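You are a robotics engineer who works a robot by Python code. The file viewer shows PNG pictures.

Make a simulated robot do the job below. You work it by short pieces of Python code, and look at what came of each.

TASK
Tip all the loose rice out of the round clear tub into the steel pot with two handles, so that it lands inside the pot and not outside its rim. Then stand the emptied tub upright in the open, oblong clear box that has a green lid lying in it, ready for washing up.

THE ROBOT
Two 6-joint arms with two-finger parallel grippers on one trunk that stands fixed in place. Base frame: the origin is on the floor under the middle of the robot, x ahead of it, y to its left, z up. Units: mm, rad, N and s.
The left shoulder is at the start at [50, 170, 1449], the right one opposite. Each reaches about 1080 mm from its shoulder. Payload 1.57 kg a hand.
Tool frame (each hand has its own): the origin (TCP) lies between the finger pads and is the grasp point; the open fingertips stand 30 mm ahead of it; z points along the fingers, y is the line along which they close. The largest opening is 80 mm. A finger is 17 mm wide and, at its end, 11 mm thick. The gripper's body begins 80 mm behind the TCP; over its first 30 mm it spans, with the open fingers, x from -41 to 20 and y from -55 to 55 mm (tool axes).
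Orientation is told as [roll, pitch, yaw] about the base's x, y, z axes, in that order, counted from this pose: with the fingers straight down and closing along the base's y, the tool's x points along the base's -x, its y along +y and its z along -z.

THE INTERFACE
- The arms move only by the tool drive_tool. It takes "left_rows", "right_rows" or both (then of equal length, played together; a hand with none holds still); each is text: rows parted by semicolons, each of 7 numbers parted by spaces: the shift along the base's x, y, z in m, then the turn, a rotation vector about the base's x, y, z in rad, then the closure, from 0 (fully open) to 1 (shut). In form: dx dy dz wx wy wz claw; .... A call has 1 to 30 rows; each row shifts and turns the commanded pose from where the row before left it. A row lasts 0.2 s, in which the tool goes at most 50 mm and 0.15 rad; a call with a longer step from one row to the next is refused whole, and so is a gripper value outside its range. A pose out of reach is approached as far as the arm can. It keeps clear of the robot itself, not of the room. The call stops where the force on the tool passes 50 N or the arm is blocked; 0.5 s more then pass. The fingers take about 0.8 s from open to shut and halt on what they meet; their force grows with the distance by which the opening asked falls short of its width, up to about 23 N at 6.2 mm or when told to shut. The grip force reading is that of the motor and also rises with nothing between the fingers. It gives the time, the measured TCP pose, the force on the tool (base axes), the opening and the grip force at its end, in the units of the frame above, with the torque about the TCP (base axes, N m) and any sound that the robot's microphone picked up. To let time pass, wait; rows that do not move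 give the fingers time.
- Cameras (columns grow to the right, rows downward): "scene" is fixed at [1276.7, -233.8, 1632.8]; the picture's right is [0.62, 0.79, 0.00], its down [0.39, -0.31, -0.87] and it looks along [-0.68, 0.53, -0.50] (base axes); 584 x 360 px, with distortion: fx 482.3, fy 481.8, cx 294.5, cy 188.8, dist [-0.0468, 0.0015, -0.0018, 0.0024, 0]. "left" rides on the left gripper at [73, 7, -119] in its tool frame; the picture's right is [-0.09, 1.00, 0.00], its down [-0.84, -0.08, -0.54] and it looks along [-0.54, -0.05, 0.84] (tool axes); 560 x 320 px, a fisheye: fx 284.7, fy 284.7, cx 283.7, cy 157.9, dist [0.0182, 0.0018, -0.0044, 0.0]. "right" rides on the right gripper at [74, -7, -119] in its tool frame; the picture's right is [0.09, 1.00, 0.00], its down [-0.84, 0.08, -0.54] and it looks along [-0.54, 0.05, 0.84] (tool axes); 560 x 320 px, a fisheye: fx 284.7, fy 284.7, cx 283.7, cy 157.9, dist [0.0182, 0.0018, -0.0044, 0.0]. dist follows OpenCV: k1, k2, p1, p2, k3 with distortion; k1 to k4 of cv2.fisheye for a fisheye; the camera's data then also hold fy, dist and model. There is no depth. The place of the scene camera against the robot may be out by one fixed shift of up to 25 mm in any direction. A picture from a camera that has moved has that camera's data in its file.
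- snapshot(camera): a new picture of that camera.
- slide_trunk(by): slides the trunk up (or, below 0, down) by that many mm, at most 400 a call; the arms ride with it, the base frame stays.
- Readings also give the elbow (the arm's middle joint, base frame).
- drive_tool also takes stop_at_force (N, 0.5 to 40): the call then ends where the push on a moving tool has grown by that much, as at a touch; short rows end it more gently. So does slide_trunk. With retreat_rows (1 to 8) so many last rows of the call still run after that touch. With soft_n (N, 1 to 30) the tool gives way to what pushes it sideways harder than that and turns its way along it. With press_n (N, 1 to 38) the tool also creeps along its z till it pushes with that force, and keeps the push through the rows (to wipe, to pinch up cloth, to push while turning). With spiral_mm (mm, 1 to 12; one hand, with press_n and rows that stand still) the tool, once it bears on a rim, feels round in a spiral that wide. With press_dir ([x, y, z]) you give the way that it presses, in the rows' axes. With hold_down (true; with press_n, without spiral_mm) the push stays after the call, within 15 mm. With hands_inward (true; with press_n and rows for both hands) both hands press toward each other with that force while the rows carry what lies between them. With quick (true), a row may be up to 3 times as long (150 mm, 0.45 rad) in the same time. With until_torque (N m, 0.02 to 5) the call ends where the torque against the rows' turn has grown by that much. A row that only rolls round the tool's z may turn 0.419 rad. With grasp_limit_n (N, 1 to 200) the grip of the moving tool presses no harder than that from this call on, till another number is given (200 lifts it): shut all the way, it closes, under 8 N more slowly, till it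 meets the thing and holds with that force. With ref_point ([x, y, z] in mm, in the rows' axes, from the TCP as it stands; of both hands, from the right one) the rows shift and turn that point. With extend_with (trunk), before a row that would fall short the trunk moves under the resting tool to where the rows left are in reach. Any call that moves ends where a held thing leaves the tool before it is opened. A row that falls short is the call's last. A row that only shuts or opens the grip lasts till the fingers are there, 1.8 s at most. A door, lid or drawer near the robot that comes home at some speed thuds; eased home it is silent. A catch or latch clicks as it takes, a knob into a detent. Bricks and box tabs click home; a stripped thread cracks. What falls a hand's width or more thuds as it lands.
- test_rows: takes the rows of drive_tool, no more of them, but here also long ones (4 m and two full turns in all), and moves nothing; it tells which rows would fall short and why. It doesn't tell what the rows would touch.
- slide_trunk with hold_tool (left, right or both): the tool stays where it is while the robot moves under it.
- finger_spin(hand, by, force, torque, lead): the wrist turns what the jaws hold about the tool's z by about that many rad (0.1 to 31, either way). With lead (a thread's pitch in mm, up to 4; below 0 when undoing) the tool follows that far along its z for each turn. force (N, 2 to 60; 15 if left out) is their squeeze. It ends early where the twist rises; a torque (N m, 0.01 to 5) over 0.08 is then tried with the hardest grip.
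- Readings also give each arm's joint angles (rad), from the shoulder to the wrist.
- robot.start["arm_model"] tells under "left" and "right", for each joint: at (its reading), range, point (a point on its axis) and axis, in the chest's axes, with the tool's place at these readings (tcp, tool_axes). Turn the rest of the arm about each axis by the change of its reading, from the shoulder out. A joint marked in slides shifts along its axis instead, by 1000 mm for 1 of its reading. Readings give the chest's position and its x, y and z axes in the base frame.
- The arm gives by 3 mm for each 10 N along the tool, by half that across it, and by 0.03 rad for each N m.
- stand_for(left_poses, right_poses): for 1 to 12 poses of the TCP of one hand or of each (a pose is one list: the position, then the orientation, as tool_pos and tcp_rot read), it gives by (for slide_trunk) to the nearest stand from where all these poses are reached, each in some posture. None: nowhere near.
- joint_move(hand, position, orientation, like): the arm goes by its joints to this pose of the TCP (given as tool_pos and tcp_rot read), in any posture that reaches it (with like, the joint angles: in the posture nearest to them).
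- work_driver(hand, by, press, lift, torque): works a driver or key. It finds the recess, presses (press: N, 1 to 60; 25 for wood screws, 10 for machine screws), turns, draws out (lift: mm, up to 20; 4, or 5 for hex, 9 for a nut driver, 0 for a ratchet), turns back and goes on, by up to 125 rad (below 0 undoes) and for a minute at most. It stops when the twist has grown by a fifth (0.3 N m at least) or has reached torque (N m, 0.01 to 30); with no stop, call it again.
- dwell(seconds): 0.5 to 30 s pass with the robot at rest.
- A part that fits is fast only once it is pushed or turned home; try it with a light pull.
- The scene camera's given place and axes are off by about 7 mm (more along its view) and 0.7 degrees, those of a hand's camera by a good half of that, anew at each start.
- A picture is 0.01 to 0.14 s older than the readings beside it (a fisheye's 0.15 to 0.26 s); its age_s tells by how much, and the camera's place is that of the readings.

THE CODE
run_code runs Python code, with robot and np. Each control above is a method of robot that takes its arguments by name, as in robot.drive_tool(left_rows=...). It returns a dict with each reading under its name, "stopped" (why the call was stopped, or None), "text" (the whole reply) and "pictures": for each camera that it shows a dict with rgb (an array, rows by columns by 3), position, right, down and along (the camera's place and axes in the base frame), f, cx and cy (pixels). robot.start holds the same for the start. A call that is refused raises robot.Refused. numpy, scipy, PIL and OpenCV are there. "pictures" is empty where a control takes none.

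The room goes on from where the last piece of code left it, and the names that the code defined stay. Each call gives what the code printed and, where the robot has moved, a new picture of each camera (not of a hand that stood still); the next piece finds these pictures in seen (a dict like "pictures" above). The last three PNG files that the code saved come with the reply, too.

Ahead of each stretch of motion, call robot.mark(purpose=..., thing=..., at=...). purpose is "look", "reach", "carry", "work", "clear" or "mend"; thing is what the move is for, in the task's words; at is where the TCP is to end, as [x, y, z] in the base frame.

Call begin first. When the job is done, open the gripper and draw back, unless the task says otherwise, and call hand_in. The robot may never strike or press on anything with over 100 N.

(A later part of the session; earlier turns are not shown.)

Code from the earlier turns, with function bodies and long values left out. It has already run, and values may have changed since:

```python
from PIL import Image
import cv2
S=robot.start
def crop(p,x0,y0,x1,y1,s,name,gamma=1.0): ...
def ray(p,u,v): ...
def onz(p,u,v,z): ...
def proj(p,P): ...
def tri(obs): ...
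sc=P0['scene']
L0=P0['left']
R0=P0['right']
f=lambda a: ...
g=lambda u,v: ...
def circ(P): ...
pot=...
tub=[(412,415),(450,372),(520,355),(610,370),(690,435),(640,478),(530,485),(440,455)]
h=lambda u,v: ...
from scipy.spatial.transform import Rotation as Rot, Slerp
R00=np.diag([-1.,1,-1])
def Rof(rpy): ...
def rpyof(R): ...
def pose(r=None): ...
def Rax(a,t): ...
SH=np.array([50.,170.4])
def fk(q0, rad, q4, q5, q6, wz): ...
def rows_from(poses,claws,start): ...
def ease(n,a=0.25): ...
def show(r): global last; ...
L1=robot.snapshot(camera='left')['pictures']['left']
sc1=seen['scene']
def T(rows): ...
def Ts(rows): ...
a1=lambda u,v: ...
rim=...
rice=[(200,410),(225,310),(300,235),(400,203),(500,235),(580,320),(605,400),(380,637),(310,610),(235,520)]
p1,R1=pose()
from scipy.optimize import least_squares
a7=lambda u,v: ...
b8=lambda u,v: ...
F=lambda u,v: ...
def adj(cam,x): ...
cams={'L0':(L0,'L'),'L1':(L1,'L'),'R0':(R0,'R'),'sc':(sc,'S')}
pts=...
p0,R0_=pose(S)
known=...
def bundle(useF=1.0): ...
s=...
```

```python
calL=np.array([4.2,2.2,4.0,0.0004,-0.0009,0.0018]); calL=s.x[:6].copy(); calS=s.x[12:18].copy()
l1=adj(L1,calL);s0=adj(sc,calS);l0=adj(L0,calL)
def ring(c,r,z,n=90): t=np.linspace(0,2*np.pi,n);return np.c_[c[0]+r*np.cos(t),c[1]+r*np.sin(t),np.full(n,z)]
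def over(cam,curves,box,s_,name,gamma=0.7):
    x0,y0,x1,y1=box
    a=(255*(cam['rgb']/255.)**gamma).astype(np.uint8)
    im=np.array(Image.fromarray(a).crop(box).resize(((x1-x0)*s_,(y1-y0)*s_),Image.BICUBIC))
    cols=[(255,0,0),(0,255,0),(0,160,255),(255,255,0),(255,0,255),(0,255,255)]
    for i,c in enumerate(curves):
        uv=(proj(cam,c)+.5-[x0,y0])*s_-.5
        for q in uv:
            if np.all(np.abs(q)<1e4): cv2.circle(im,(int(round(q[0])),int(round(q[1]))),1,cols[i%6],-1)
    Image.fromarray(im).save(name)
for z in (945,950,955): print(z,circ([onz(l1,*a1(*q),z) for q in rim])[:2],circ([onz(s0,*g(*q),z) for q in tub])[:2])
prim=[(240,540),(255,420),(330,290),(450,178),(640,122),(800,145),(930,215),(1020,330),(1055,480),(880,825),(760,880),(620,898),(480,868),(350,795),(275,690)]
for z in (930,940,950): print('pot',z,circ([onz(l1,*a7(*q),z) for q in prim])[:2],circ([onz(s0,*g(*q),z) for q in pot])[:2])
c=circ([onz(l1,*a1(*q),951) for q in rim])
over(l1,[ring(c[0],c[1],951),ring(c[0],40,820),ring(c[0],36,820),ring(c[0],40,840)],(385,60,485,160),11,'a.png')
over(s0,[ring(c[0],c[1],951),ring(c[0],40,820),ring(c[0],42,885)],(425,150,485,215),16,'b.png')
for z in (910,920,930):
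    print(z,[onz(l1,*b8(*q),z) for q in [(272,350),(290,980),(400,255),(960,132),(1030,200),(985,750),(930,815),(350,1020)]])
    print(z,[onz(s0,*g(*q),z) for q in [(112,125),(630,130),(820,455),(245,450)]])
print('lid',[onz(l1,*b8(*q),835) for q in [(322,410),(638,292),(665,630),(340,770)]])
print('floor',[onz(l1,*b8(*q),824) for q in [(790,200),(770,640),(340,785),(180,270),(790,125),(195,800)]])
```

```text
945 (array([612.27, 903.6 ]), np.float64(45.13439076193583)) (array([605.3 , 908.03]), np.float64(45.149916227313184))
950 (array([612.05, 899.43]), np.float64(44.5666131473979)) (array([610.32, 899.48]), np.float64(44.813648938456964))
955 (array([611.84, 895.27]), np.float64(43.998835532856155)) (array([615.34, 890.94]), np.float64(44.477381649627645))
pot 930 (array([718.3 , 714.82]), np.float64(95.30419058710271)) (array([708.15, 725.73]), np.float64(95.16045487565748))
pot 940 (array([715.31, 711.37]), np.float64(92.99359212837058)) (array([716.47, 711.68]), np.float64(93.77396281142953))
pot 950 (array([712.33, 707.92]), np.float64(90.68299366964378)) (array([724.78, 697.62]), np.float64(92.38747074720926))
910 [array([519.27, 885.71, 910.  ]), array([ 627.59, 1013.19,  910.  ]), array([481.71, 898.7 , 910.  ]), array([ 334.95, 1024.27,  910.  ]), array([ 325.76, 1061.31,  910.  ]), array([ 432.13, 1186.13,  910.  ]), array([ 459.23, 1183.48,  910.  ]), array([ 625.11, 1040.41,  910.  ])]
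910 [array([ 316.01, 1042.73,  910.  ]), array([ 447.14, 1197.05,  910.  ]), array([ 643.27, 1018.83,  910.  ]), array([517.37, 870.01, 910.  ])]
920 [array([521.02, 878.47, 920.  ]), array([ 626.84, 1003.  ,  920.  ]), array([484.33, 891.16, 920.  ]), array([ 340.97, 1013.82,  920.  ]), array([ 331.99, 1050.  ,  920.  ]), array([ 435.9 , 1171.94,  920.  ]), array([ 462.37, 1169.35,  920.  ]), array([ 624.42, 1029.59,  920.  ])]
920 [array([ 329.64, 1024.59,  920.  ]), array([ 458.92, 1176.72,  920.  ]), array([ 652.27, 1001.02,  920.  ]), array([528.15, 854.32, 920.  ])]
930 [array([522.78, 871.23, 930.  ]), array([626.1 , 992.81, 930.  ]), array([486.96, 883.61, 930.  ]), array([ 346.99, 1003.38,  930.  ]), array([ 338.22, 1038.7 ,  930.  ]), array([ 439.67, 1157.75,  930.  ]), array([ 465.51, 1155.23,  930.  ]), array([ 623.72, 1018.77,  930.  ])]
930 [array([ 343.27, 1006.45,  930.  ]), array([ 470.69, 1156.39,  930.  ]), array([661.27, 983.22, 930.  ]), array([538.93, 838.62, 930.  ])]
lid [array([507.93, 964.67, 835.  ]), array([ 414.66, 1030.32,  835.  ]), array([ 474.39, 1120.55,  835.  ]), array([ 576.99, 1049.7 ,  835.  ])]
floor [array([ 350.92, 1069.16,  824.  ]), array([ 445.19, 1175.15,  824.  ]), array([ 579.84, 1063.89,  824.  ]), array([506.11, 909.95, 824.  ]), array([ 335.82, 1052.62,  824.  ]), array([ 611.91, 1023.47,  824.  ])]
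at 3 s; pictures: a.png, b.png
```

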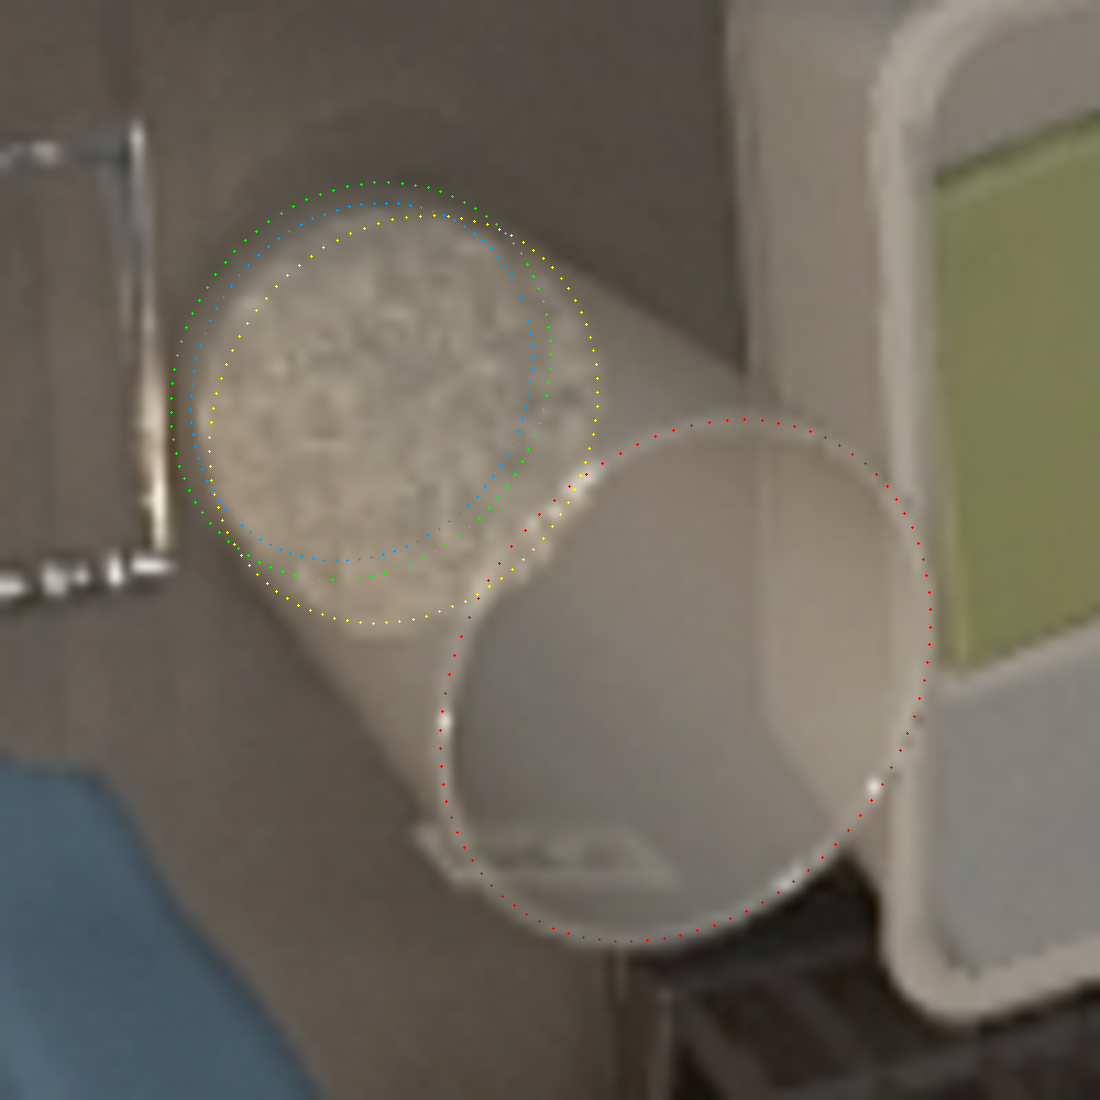

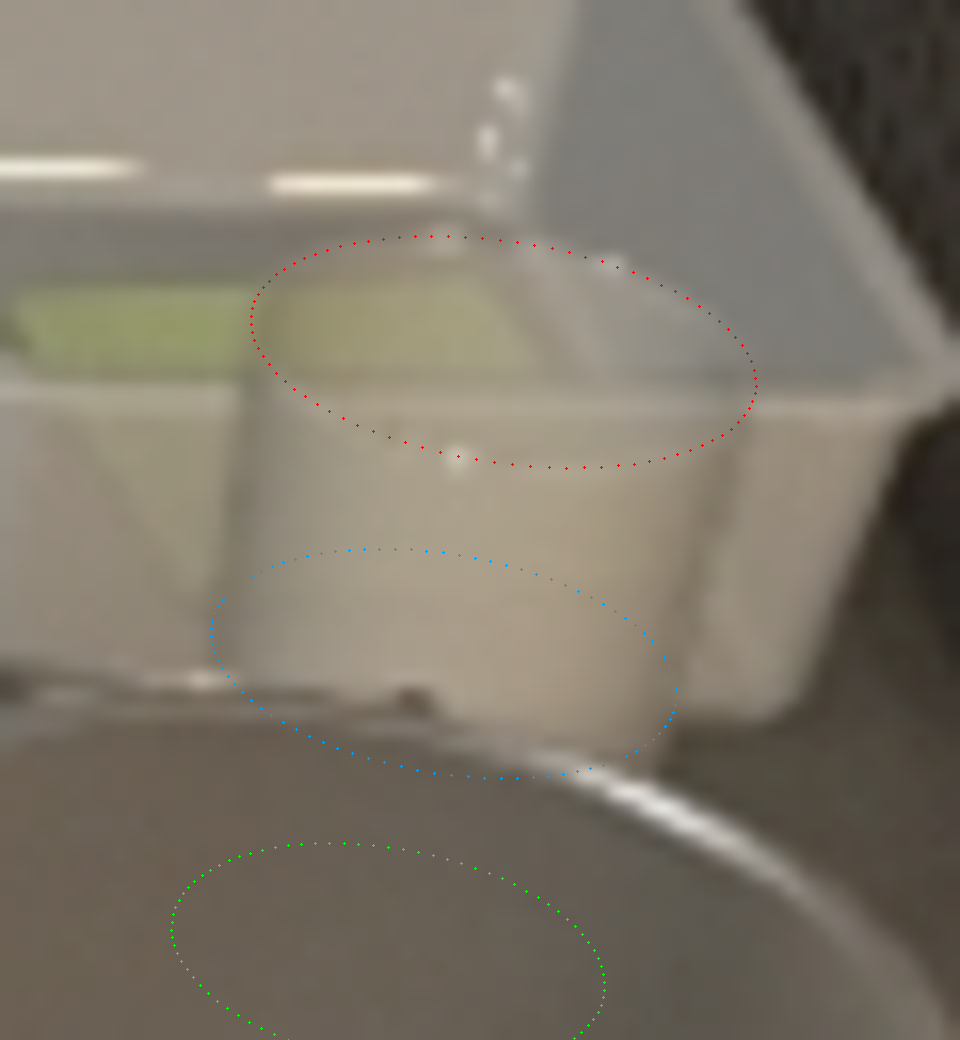

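```python
UP=np.array([0,0,1.])
def ik(p,R):
    W=p-220*R[:,2];d=W[:2]-SH;q0=np.arctan2(d[1],d[0]);rad=np.hypot(*d)
    M=Rax([0,0,1],-q0)@R;z=M[:,2]
    q5=-np.arccos(np.clip(z[0],-1,1));q4=np.arctan2(-z[1],-z[2])
    N=(Rax([-1,0,0],q4)@Rax([0,-1,0],q5+np.pi/2)).T@M@R00.T
    return np.array([q0,rad,q4,q5,np.arctan2(N[1,0],N[0,0]),W[2]])
def deg(q): return np.round([np.degrees(q[0]),q[1],*np.degrees(q[2:5]),q[5]],1)
AL=np.radians(45)
def grasp_pose(C,zr,Rr=44.5,D=26):
    d=C-SH;hd=np.arctan2(d[1],d[0])-np.arcsin(36/np.hypot(*d))
    fw=np.array([np.cos(hd),np.sin(hd),0]);lf=np.cross(UP,fw)
    span=D*np.tan(AL)+8.5/np.cos(AL)+8.5*np.cos(AL)
    lat=((Rr-0.3)+np.sqrt((Rr-1.5)**2-(span/2)**2))/2
    Tp=np.r_[C,zr]+fw*(span/2-8.5*np.cos(AL))-D*UP-lf*lat
    R=Rax(fw,np.radians(2.2))@Rax([0,0,1],hd)@Rax([0,-1,0],AL)@R00
    return Tp-30*R[:,2],R
Ct=np.array([612.,899.]);zr=951
pg,Rg=grasp_pose(Ct,zr);qg=ik(pg,Rg);print(pg,deg(qg))
qa=ik(*pose());print(deg(qa))
def jpath(qa,qb,n,a=0.25): return [fk(*(qa+s_*(qb-qa))) for s_ in ease(n,a)]
def zoff(ps,dz,k=1): return [(p+UP*dz*min(1,(i+1)/k),R) for i,(p,R) in enumerate(ps)]
qb=qg.copy();qb[5]=qa[5]
ps=jpath(qa,qb,12)
cl=list(np.linspace(0.05,0.55,12))
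for dz in (0,-1,-2,-3,-4):
    print(dz,Ts(rows_from(zoff(ps,dz),cl,pose())))
```

```text
[640.41 868.47 946.2 ] [  49.3  758.8   -3.1  -45.     1.2 1101.6]
[  35.6  745.7    0.2  -90.2    0.1 1447.5]
0 ('3, 5, 6, 7, 8, 9, 10, 11', '25.0', '0.07')
-1 ('4, 6, 8, 10', '21.0', '0.052')
-2 every row is in reach
-3 every row is in reach
-4 ('1, 4, 6, 8, 9, 10', '4.0', '0.0')
at 3 s; pictures: scene
```

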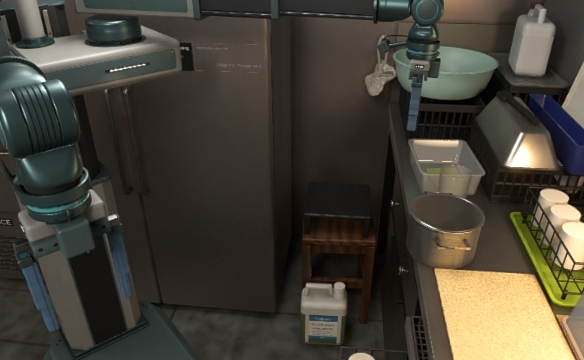

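```python
def best_rows(ps,cl,offs=(-2.5,-2,-3,-1.5,-1,-0.5,0,0.5,1,-3.5,1.5,2)):
    for dz in offs:
        rows=rows_from(zoff(ps,dz),cl,pose());t=Ts(rows)
        if isinstance(t,str) and t.startswith('every'): print('dz',dz);return rows
        print(dz,t)
    return None
rows=best_rows(ps,cl)
robot.mark(purpose='reach',thing='round clear tub',at=[float(v) for v in pg+UP*65])
r=robot.drive_tool(left_rows=rows);show(r)
if 'out of reach' not in r['text'] and r['stopped'] is None:
    r=robot.slide_trunk(by=float(pg[2]+65-r['left_tool_pos'][2]));show(r)
    L2=robot.snapshot(camera='left')['pictures']['left'];sc2=robot.snapshot(camera='scene')['pictures']['scene'];r2=r
    l2=adj(L2,calL)
    over(l2,[ring(Ct,44.5,951),ring(Ct,39.5,820),ring([715.5,711],93,940)],(160,0,560,260),4,'a.png')
    crop(sc2,370,90,500,240,7,'b.png',0.8)
```

```text
dz -2.5
stopped None
clock 5.4
left_tool_pos [660.1, 778.9, 1255.0]
left_tcp_rot [0.034, -0.511, 0.774]
left_force [0.7, 0.0, -0.5]
left_moment [-0.02, 0.01, -0.02]
left_gripper_width 50.9
left_grip_force 0.1
left_joint angles [0.777, 0.0, 0.164, 0.188, -0.037, -1.058, 0.017]
chest position [2.5, 1.3, 1448.3]
clock: 5.4
left_tool_pos: [660.1, 778.9, 1255.0]
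left_tcp_rot: [0.034, -0.511, 0.774]
left_force: [0.7, 0.0, -0.5]
left_moment: [-0.02, 0.01, -0.02]
left_gripper_width: 50.9
left_grip_force: 0.1
left_joint angles: [0.777, 0.0, 0.164, 0.188, -0.037, -1.058, 0.017]
left_elbow: [514.5, 626.9, 1448.2]
left hand out of reach, approached as far as the arm can: row 8 (row 8: the arm can't take that pose from this posture; short by 21.0 mm and 0.052 rad)
right_tool_pos: [792.7, -168.0, 1228.1]
right_tcp_rot: [-0.003, 0.002, 0.001]
right_force: [-0.4, 0.7, 0.0]
right_moment: [0.0, 0.0, 0.0]
right_gripper_width: 80.2
right_grip_force: 0.2
right_joint angles: [0.0, 0.0, 0.148, 0.194, 0.0, -1.571, 0.0]
right_elbow: [692.4, -168.3, 1444.5]
left joints allow a turn about the tool's z of: [2.967, -2.967]
trunk travel left (down, up): [-954.0, 16.0]
chest position: [2.5, 1.3, 1448.3]
chest axes: [[1.0, 0.0, -0.0015], [0.0, 1.0, -0.0008], [0.0015, 0.0008, 1.0]]
at 5 s; pictures: scene, left
```

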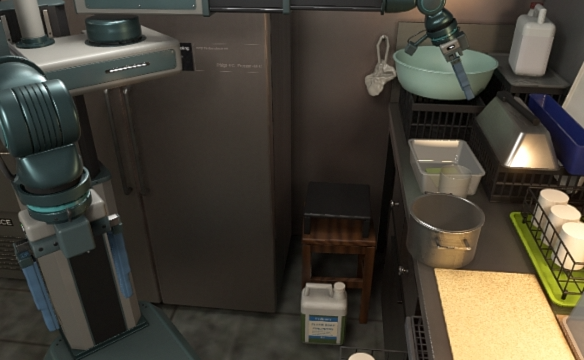

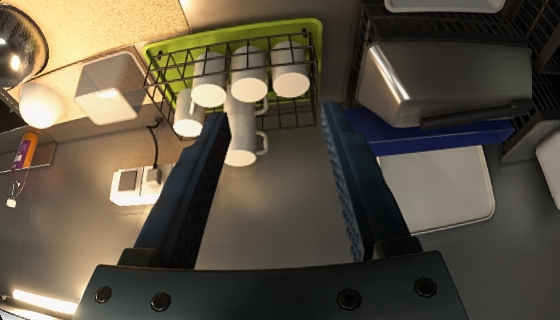

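```python
L2=seen['left'];r2=r
print(ik(*pose()),deg(ik(*pose())))
print('still',[(dz,Ts(f'0 0 {dz/1000} 0 0 0 0.36')) for dz in np.arange(-6,6.1,1)])
print('still10',[(dz,Ts(f'0 0 {dz/1000} 0 0 0 0.36;'+';'.join(['0 0 0 0 0 0 0.36']*10))) for dz in np.arange(-6,6.1,1)])
qa=ik(*pose());qb=qg.copy();qb[5]=qa[5]
ps=jpath(qa,qb,7,0.3);cl=list(np.linspace(0.4,0.55,7))
for dz in np.arange(-5,4.1,0.5): print(dz,Ts(rows_from(zoff(ps,dz),cl,pose())))
```

```text
[   0.78  754.11   -0.04   -1.06    0.02 1446.79] [  44.4  754.1   -2.2  -60.7    1.  1446.8]
still [(np.float64(-6.0), ('1', '6.0', '0.0')), (np.float64(-5.0), ('1', '5.0', '0.0')), (np.float64(-4.0), ('1', '4.0', '0.0')), (np.float64(-3.0), ('1', '3.0', '0.0')), (np.float64(-2.0), 'every row is in reach'), (np.float64(-1.0), 'every row is in reach'), (np.float64(0.0), 'every row is in reach'), (np.float64(1.0), 'every row is in reach'), (np.float64(2.0), 'every row is in reach'), (np.float64(3.0), 'every row is in reach'), (np.float64(4.0), ('1', '3.0', '0.0')), (np.float64(5.0), ('1', '4.0', '0.0')), (np.float64(6.0), ('1', '5.0', '0.0'))]
still10 [(np.float64(-6.0), ('1', '6.0', '0.0')), (np.float64(-5.0), ('1', '5.0', '0.0')), (np.float64(-4.0), ('1', '4.0', '0.0')), (np.float64(-3.0), ('1', '3.0', '0.0')), (np.float64(-2.0), 'every row is in reach'), (np.float64(-1.0), 'every row is in reach'), (np.float64(0.0), 'every row is in reach'), (np.float64(1.0), 'every row is in reach'), (np.float64(2.0), 'every row is in reach'), (np.float64(3.0), 'every row is in reach'), (np.float64(4.0), ('1', '3.0', '0.0')), (np.float64(5.0), ('1', '4.0', '0.0')), (np.float64(6.0), ('1', '5.0', '0.0'))]
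-5.0 ('1', '5.0', '0.017')
-4.5 ('1', '5.0', '0.017')
-4.0 ('1', '5.0', '0.017')
-3.5 ('1', '4.0', '0.017')
-3.0 ('1', '4.0', '0.017')
-2.5 ('1', '3.0', '0.0')
-2.0 ('4', '9.0', '0.035')
-1.5 every row is in reach
-1.0 every row is in reach
-0.5 every row is in reach
0.0 every row is in reach
0.5 every row is in reach
1.0 every row is in reach
1.5 every row is in reach
2.0 every row is in reach
2.5 every row is in reach
3.0 every row is in reach
3.5 ('1', '4.0', '0.0')
4.0 ('1', '5.0', '0.0')
at 5 s; pictures: scene
```

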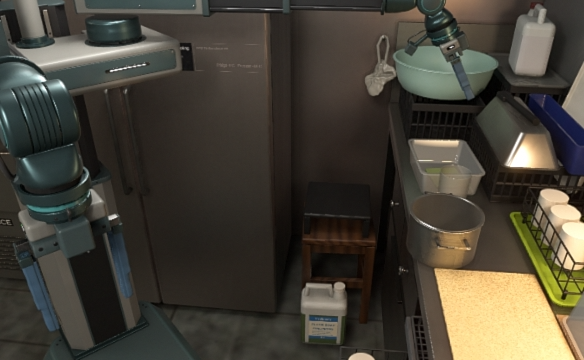

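```python
def best_rows(ps,cl,offs=np.arange(-4,4.1,1.0)):
    ok=[]
    for dz in offs:
        t=Ts(rows_from(zoff(ps,dz),cl,pose()))
        if isinstance(t,str) and t.startswith('every'): ok.append(float(dz))
    print('window',ok)
    if not ok: print(T(rows_from(ps,cl,pose())));return None
    return rows_from(zoff(ps,np.mean(ok)),cl,pose())
rows=best_rows(ps,cl)
robot.mark(purpose='reach',thing='round clear tub',at=[float(v) for v in pg+UP*65])
r=robot.drive_tool(left_rows=rows);show(r)
if 'out of reach' not in r['text'] and r['stopped'] is None:
    r=robot.slide_trunk(by=float(pg[2]+65-r['left_tool_pos'][2]));show(r)
    L3=robot.snapshot(camera='left')['pictures']['left'];sc3=robot.snapshot(camera='scene')['pictures']['scene'];r3=r
    l3=adj(L3,calL)
    over(l3,[ring(Ct,44.5,951),ring(Ct,39.5,820),ring([715.5,711],93,940)],(160,0,560,260),4,'a.png')
    crop(sc3,370,90,500,240,7,'b.png',0.8)
```

```text
window [-1.0, 0.0, 1.0, 2.0, 3.0]
stopped None
clock 8.6
left_tool_pos [639.3, 868.2, 1292.1]
left_tcp_rot [0.062, -0.785, 0.834]
left_force [-0.8, -0.6, 0.5]
left_moment [0.01, 0.04, 0.02]
left_gripper_width 35.9
left_grip_force 0.0
left_joint angles [0.86, 0.0, 0.166, 0.188, -0.056, -0.784, 0.019]
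chest position [2.5, 1.4, 1448.3]
stopped None
clock 12.2
left_tool_pos [639.6, 865.0, 1012.4]
left_tcp_rot [0.062, -0.785, 0.834]
left_force [0.7, -0.2, -0.2]
left_moment [-0.03, 0.0, 0.0]
left_gripper_width 35.9
left_grip_force 0.0
left_joint angles [0.86, 0.0, 0.166, 0.188, -0.056, -0.784, 0.019]
chest position [1.4, 1.8, 1168.0]
at 12 s; pictures: scene, right, left, a.png, b.png
```

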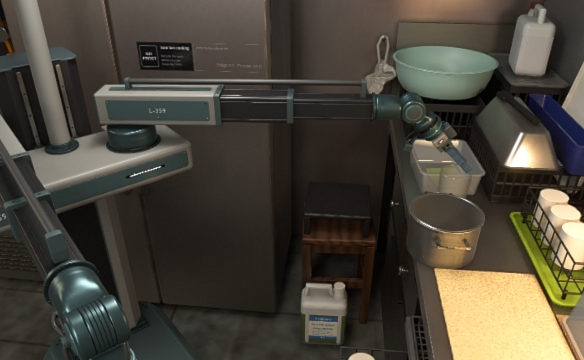

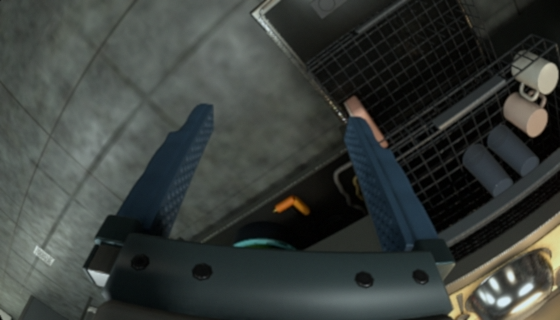

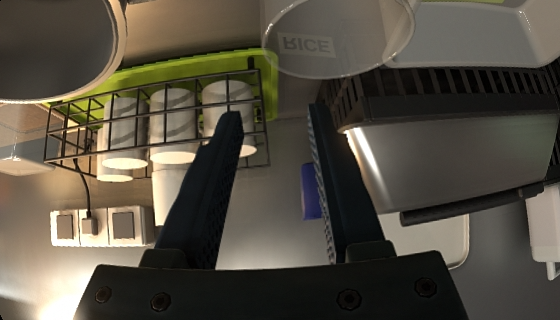

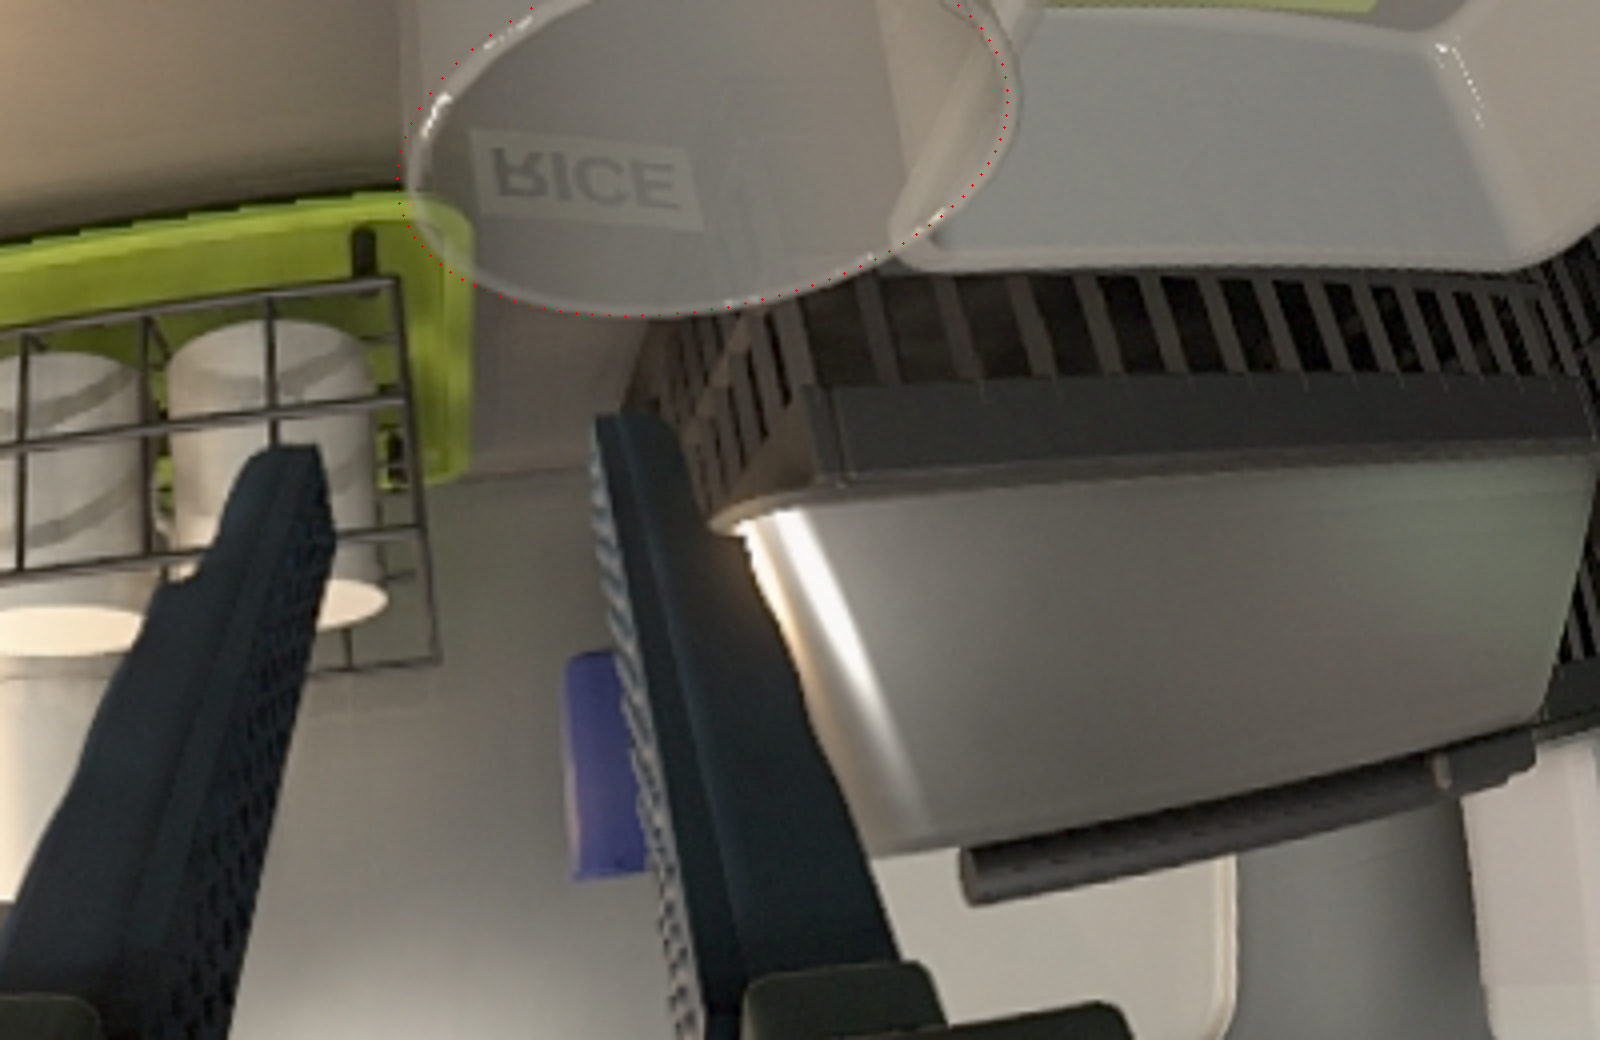

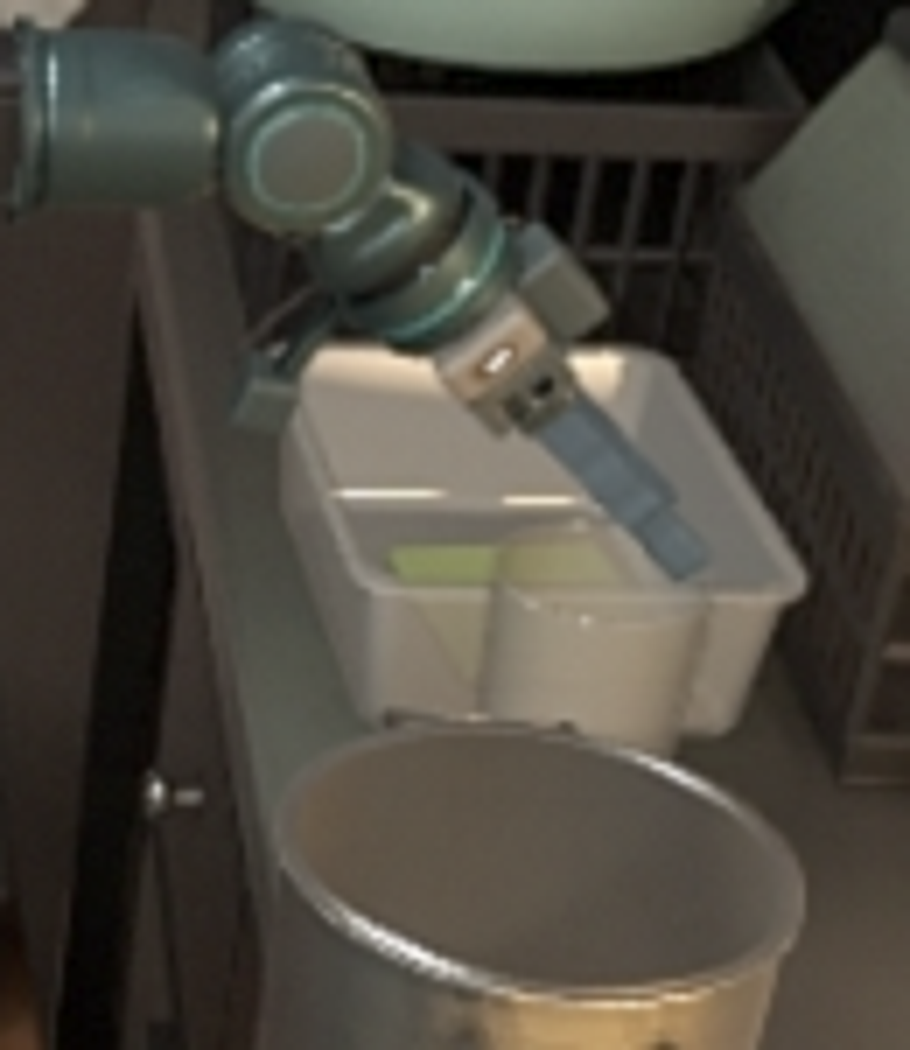

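```python
c4=lambda u,v:(160+(u+.5)/4-.5,(v+.5)/4-.5)
rim3=[(405,185),(418,125),(470,58),(545,8),(420,235),(470,280),(560,310),(650,318),(760,306),(870,268),(950,218),(1003,155),(1020,90),(1003,30)]
rim1o=[(438,720),(465,605),(515,535),(582,472),(657,426),(740,409),(823,429),(895,486),(934,578),(926,702),(878,792),(794,887),(702,936),(610,951),(517,921),(456,843)]
def fitring(obs,x0):
    def res(x):
        out=[]
        for cam,uv in obs:
            P=np.array([onz(cam,*q,x[2]) for q in uv]);sca=np.linalg.norm(x[:3]-cam['position'])/cam['f']
            out+=list((np.hypot(*(P[:,:2]-x[:2]).T)-x[3])/sca)
        return np.array(out)
    s_=least_squares(res,x0);return s_.x,np.round(s_.fun,1)
xt,e=fitring([(l3,[c4(*q) for q in rim3]),(l1,[a1(*q) for q in rim1o])],[612,899,951,44.5]);print(xt,e)
print(fitring([(l3,[c4(*q) for q in rim3]),(l1,[a1(*q) for q in rim])],[612,899,951,44.5]))
crop(L3,0,0,160,120,7,'a.png',0.7)
p3,R3=pose(r3)
# camera-implied TCP
A=np.stack([L3['right'],L3['down'],L3['along']],1)
print('cam in tool',R3.T@(L3['position']-p3), R0_.T@(L0['position']-p0),R1.T@(L1['position']-p1))
print(proj(l3,[p3+R3@[x_,y_,30] for y_ in (-18,18) for x_ in (-8.5,8.5)]),c4(318,447),c4(335,530),c4(595,415))
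print(grasp_pose(xt[:2],xt[2],xt[3])[0],p3)
for i in range(3):
    q=robot.snapshot(camera='left');print(q.get('left_tool_pos'),q['pictures']['left']['position'])
```

```text
[611.09 900.32 950.98  45.19] [-0.4 -0.2 -0.3 -0.9 -0.3 -0.5 -0.8  0.4  1.4  0.2 -0.4 -0.7 -0.1  1.1
  0.9  1.5  0.9  0.7  0.9  0.7 -0.  -0.4 -0.6 -0.6 -1.3 -0.5 -0.   0.7
  1.   0.9]
(array([610.57, 899.12, 951.93,  44.62]), array([-0.3, -0. ,  0. , -0.5, -0.2, -0.5, -0.8,  0.3,  1.4,  0.3, -0.3,
       -0.5,  0.2,  1.5,  0.5,  0.9,  0.3,  0. ,  0.2,  0.1, -0.7, -1. ,
       -1.1, -1.1, -1.6, -0.7, -0.1,  0.7,  1. ,  0.7]))
cam in tool [  73.93    8.76 -117.09] [  72.31    6.53 -116.4 ] [  73.37    6.14 -118.03]
[[243.87 138.82]
 [238.93 112.13]
 [305.93 133.58]
 [304.1  106.16]] (239.125, 111.375) (243.375, 132.125) (308.375, 103.375)
[640.13 869.35 946.18] [ 639.6  865.  1012.4]
None [ 547.6  765.8 1043.2]
None [ 547.6  765.8 1043.2]
None [ 547.6  765.8 1043.2]
at 12 s; pictures: a.png
```

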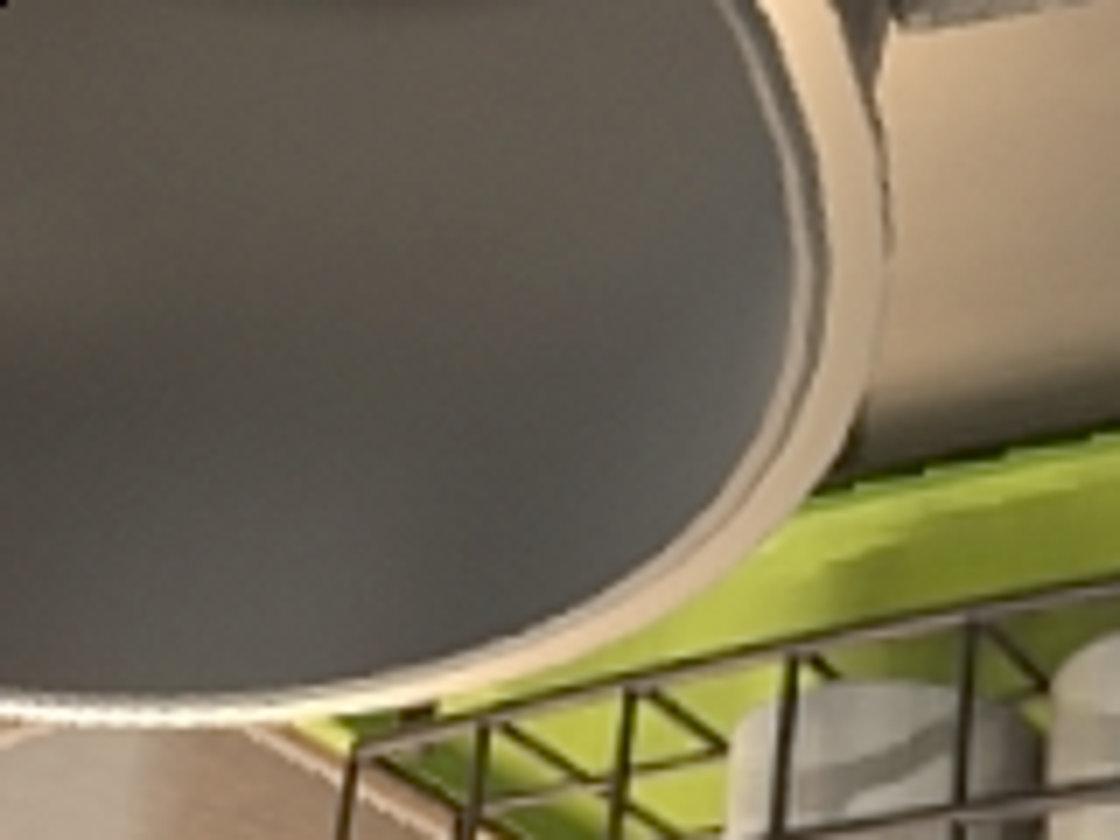

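```python
Ct=np.array([611.,900.]);RT=45.0
pg,Rg=grasp_pose(Ct,951,RT)
robot.mark(purpose='reach',thing='round clear tub',at=[float(v) for v in pg])
r=robot.slide_trunk(by=-65.0,stop_at_force=8);show(r);r4=r
L4=robot.snapshot(camera='left')['pictures']['left'];sc4=robot.snapshot(camera='scene')['pictures']['scene']
l4=adj(L4,calL)
over(l4,[ring(Ct,RT,951),ring(Ct,39.5,820)],(200,0,460,200),5,'a.png')
crop(sc4,400,120,500,220,10,'b.png',0.8)
p4,R4=pose();print(pg,L4['position']-R4@[73,7,-118.5])
```

```text
stopped the force on the tool changed by as much as was asked; the commanded pose is now the measured one
clock 15.2
left_tool_pos [640.2, 867.8, 975.7]
left_tcp_rot [0.061, -0.783, 0.831]
left_force [0.0, -1.1, 0.4]
left_moment [0.03, -0.01, -0.03]
left_gripper_width 35.9
left_grip_force 0.1
left_joint angles [0.859, 0.0, 0.166, 0.188, -0.058, -0.785, 0.021]
chest position [2.5, 1.0, 1133.1]
[639.88 869.16 946.2 ] [639.46 866.23 974.96]
at 15 s; pictures: scene, right, left, a.png, b.png
```

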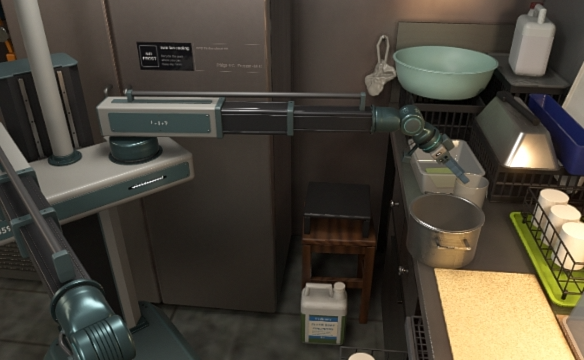

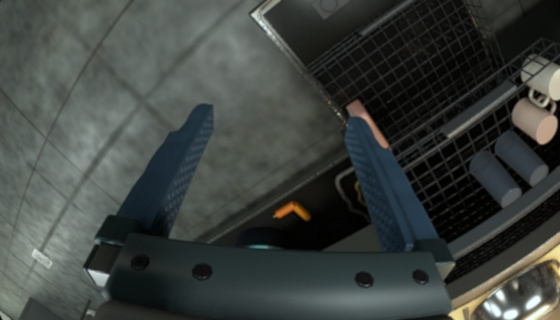

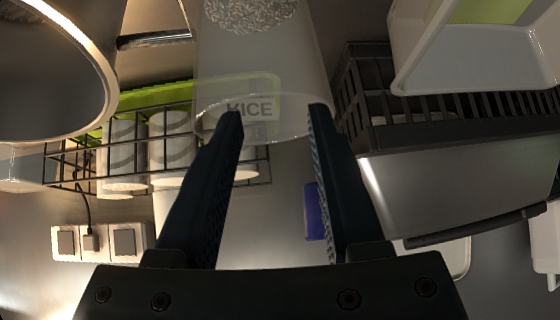

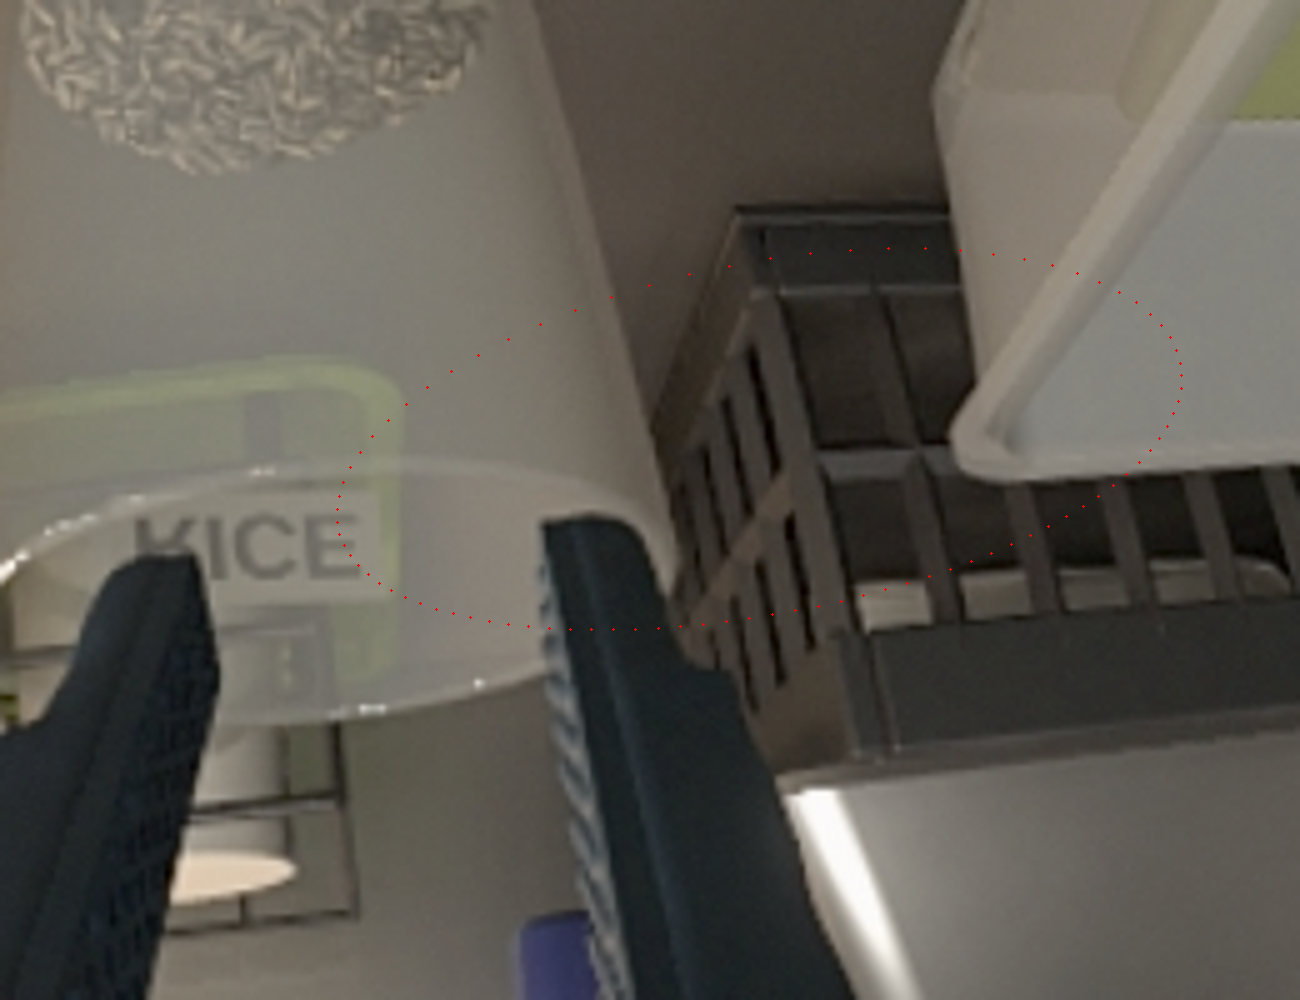

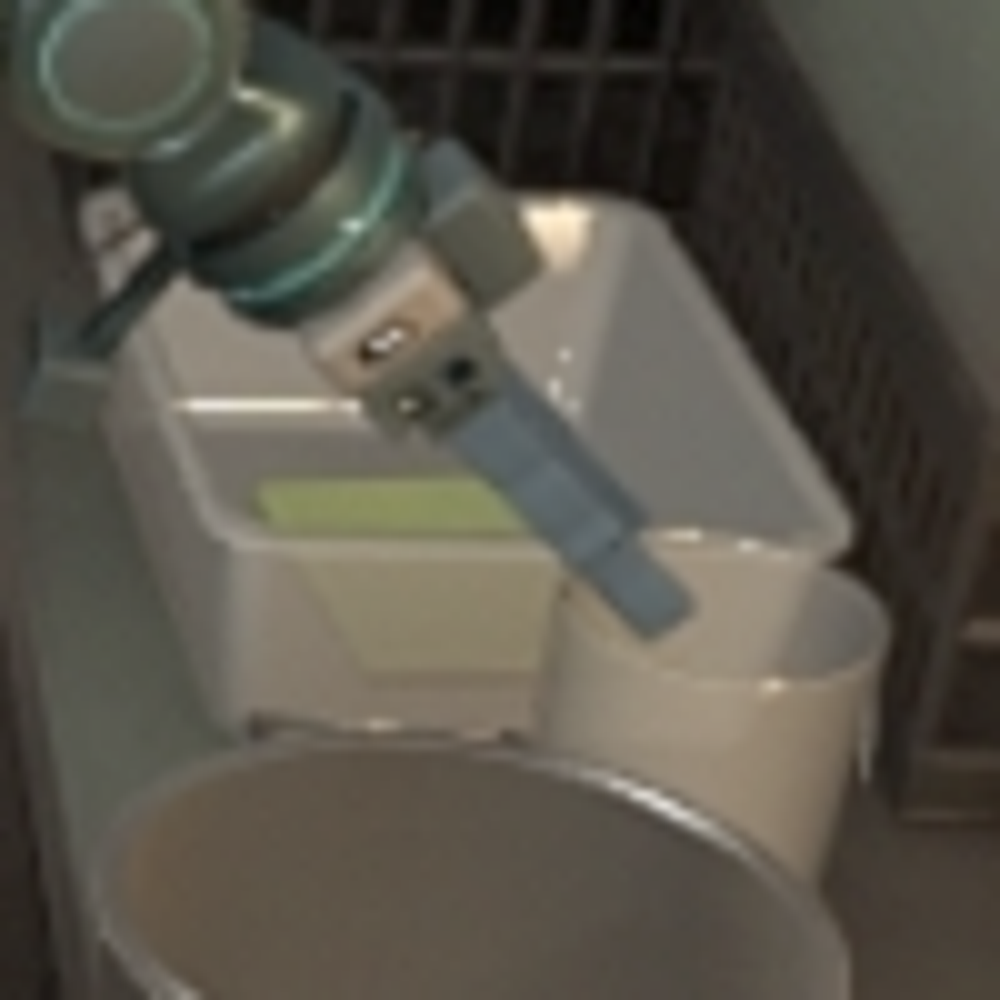

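```python
print(r4['text'])
crop(L4,170,0,370,170,7,'a.png',0.7)
crop(sc4,435,155,505,220,16,'b.png',0.7)
crop(sc3,435,155,505,220,16,'c.png',0.7)
```

```text
clock: 15.2
left_tool_pos: [640.2, 867.8, 975.7]
left_tcp_rot: [0.061, -0.783, 0.831]
left_force: [0.0, -1.1, 0.4]
left_moment: [0.03, -0.01, -0.03]
left_gripper_width: 35.9
left_grip_force: 0.1
left_joint angles: [0.859, 0.0, 0.166, 0.188, -0.058, -0.785, 0.021]
left_elbow: [477.1, 664.5, 1132.3]
right_tool_pos: [793.8, -167.6, 913.1]
right_tcp_rot: [-0.003, 0.002, 0.001]
right_force: [0.1, -0.3, 0.1]
right_moment: [-0.03, 0.0, -0.01]
right_gripper_width: 80.2
right_grip_force: 0.1
right_joint angles: [0.0, 0.0, 0.148, 0.194, 0.0, -1.573, 0.0]
right_elbow: [692.4, -168.4, 1136.4]
trunk travel left (down, up): [-639.0, 331.0]
chest position: [2.5, 1.0, 1133.1]
chest axes: [[1.0, 0.0, -0.0015], [0.0, 1.0, -0.001], [0.0015, 0.001, 1.0]]
stopped: the force on the tool changed by as much as was asked; the commanded pose is now the measured one
at 15 s; pictures: a.png, b.png, c.png
```

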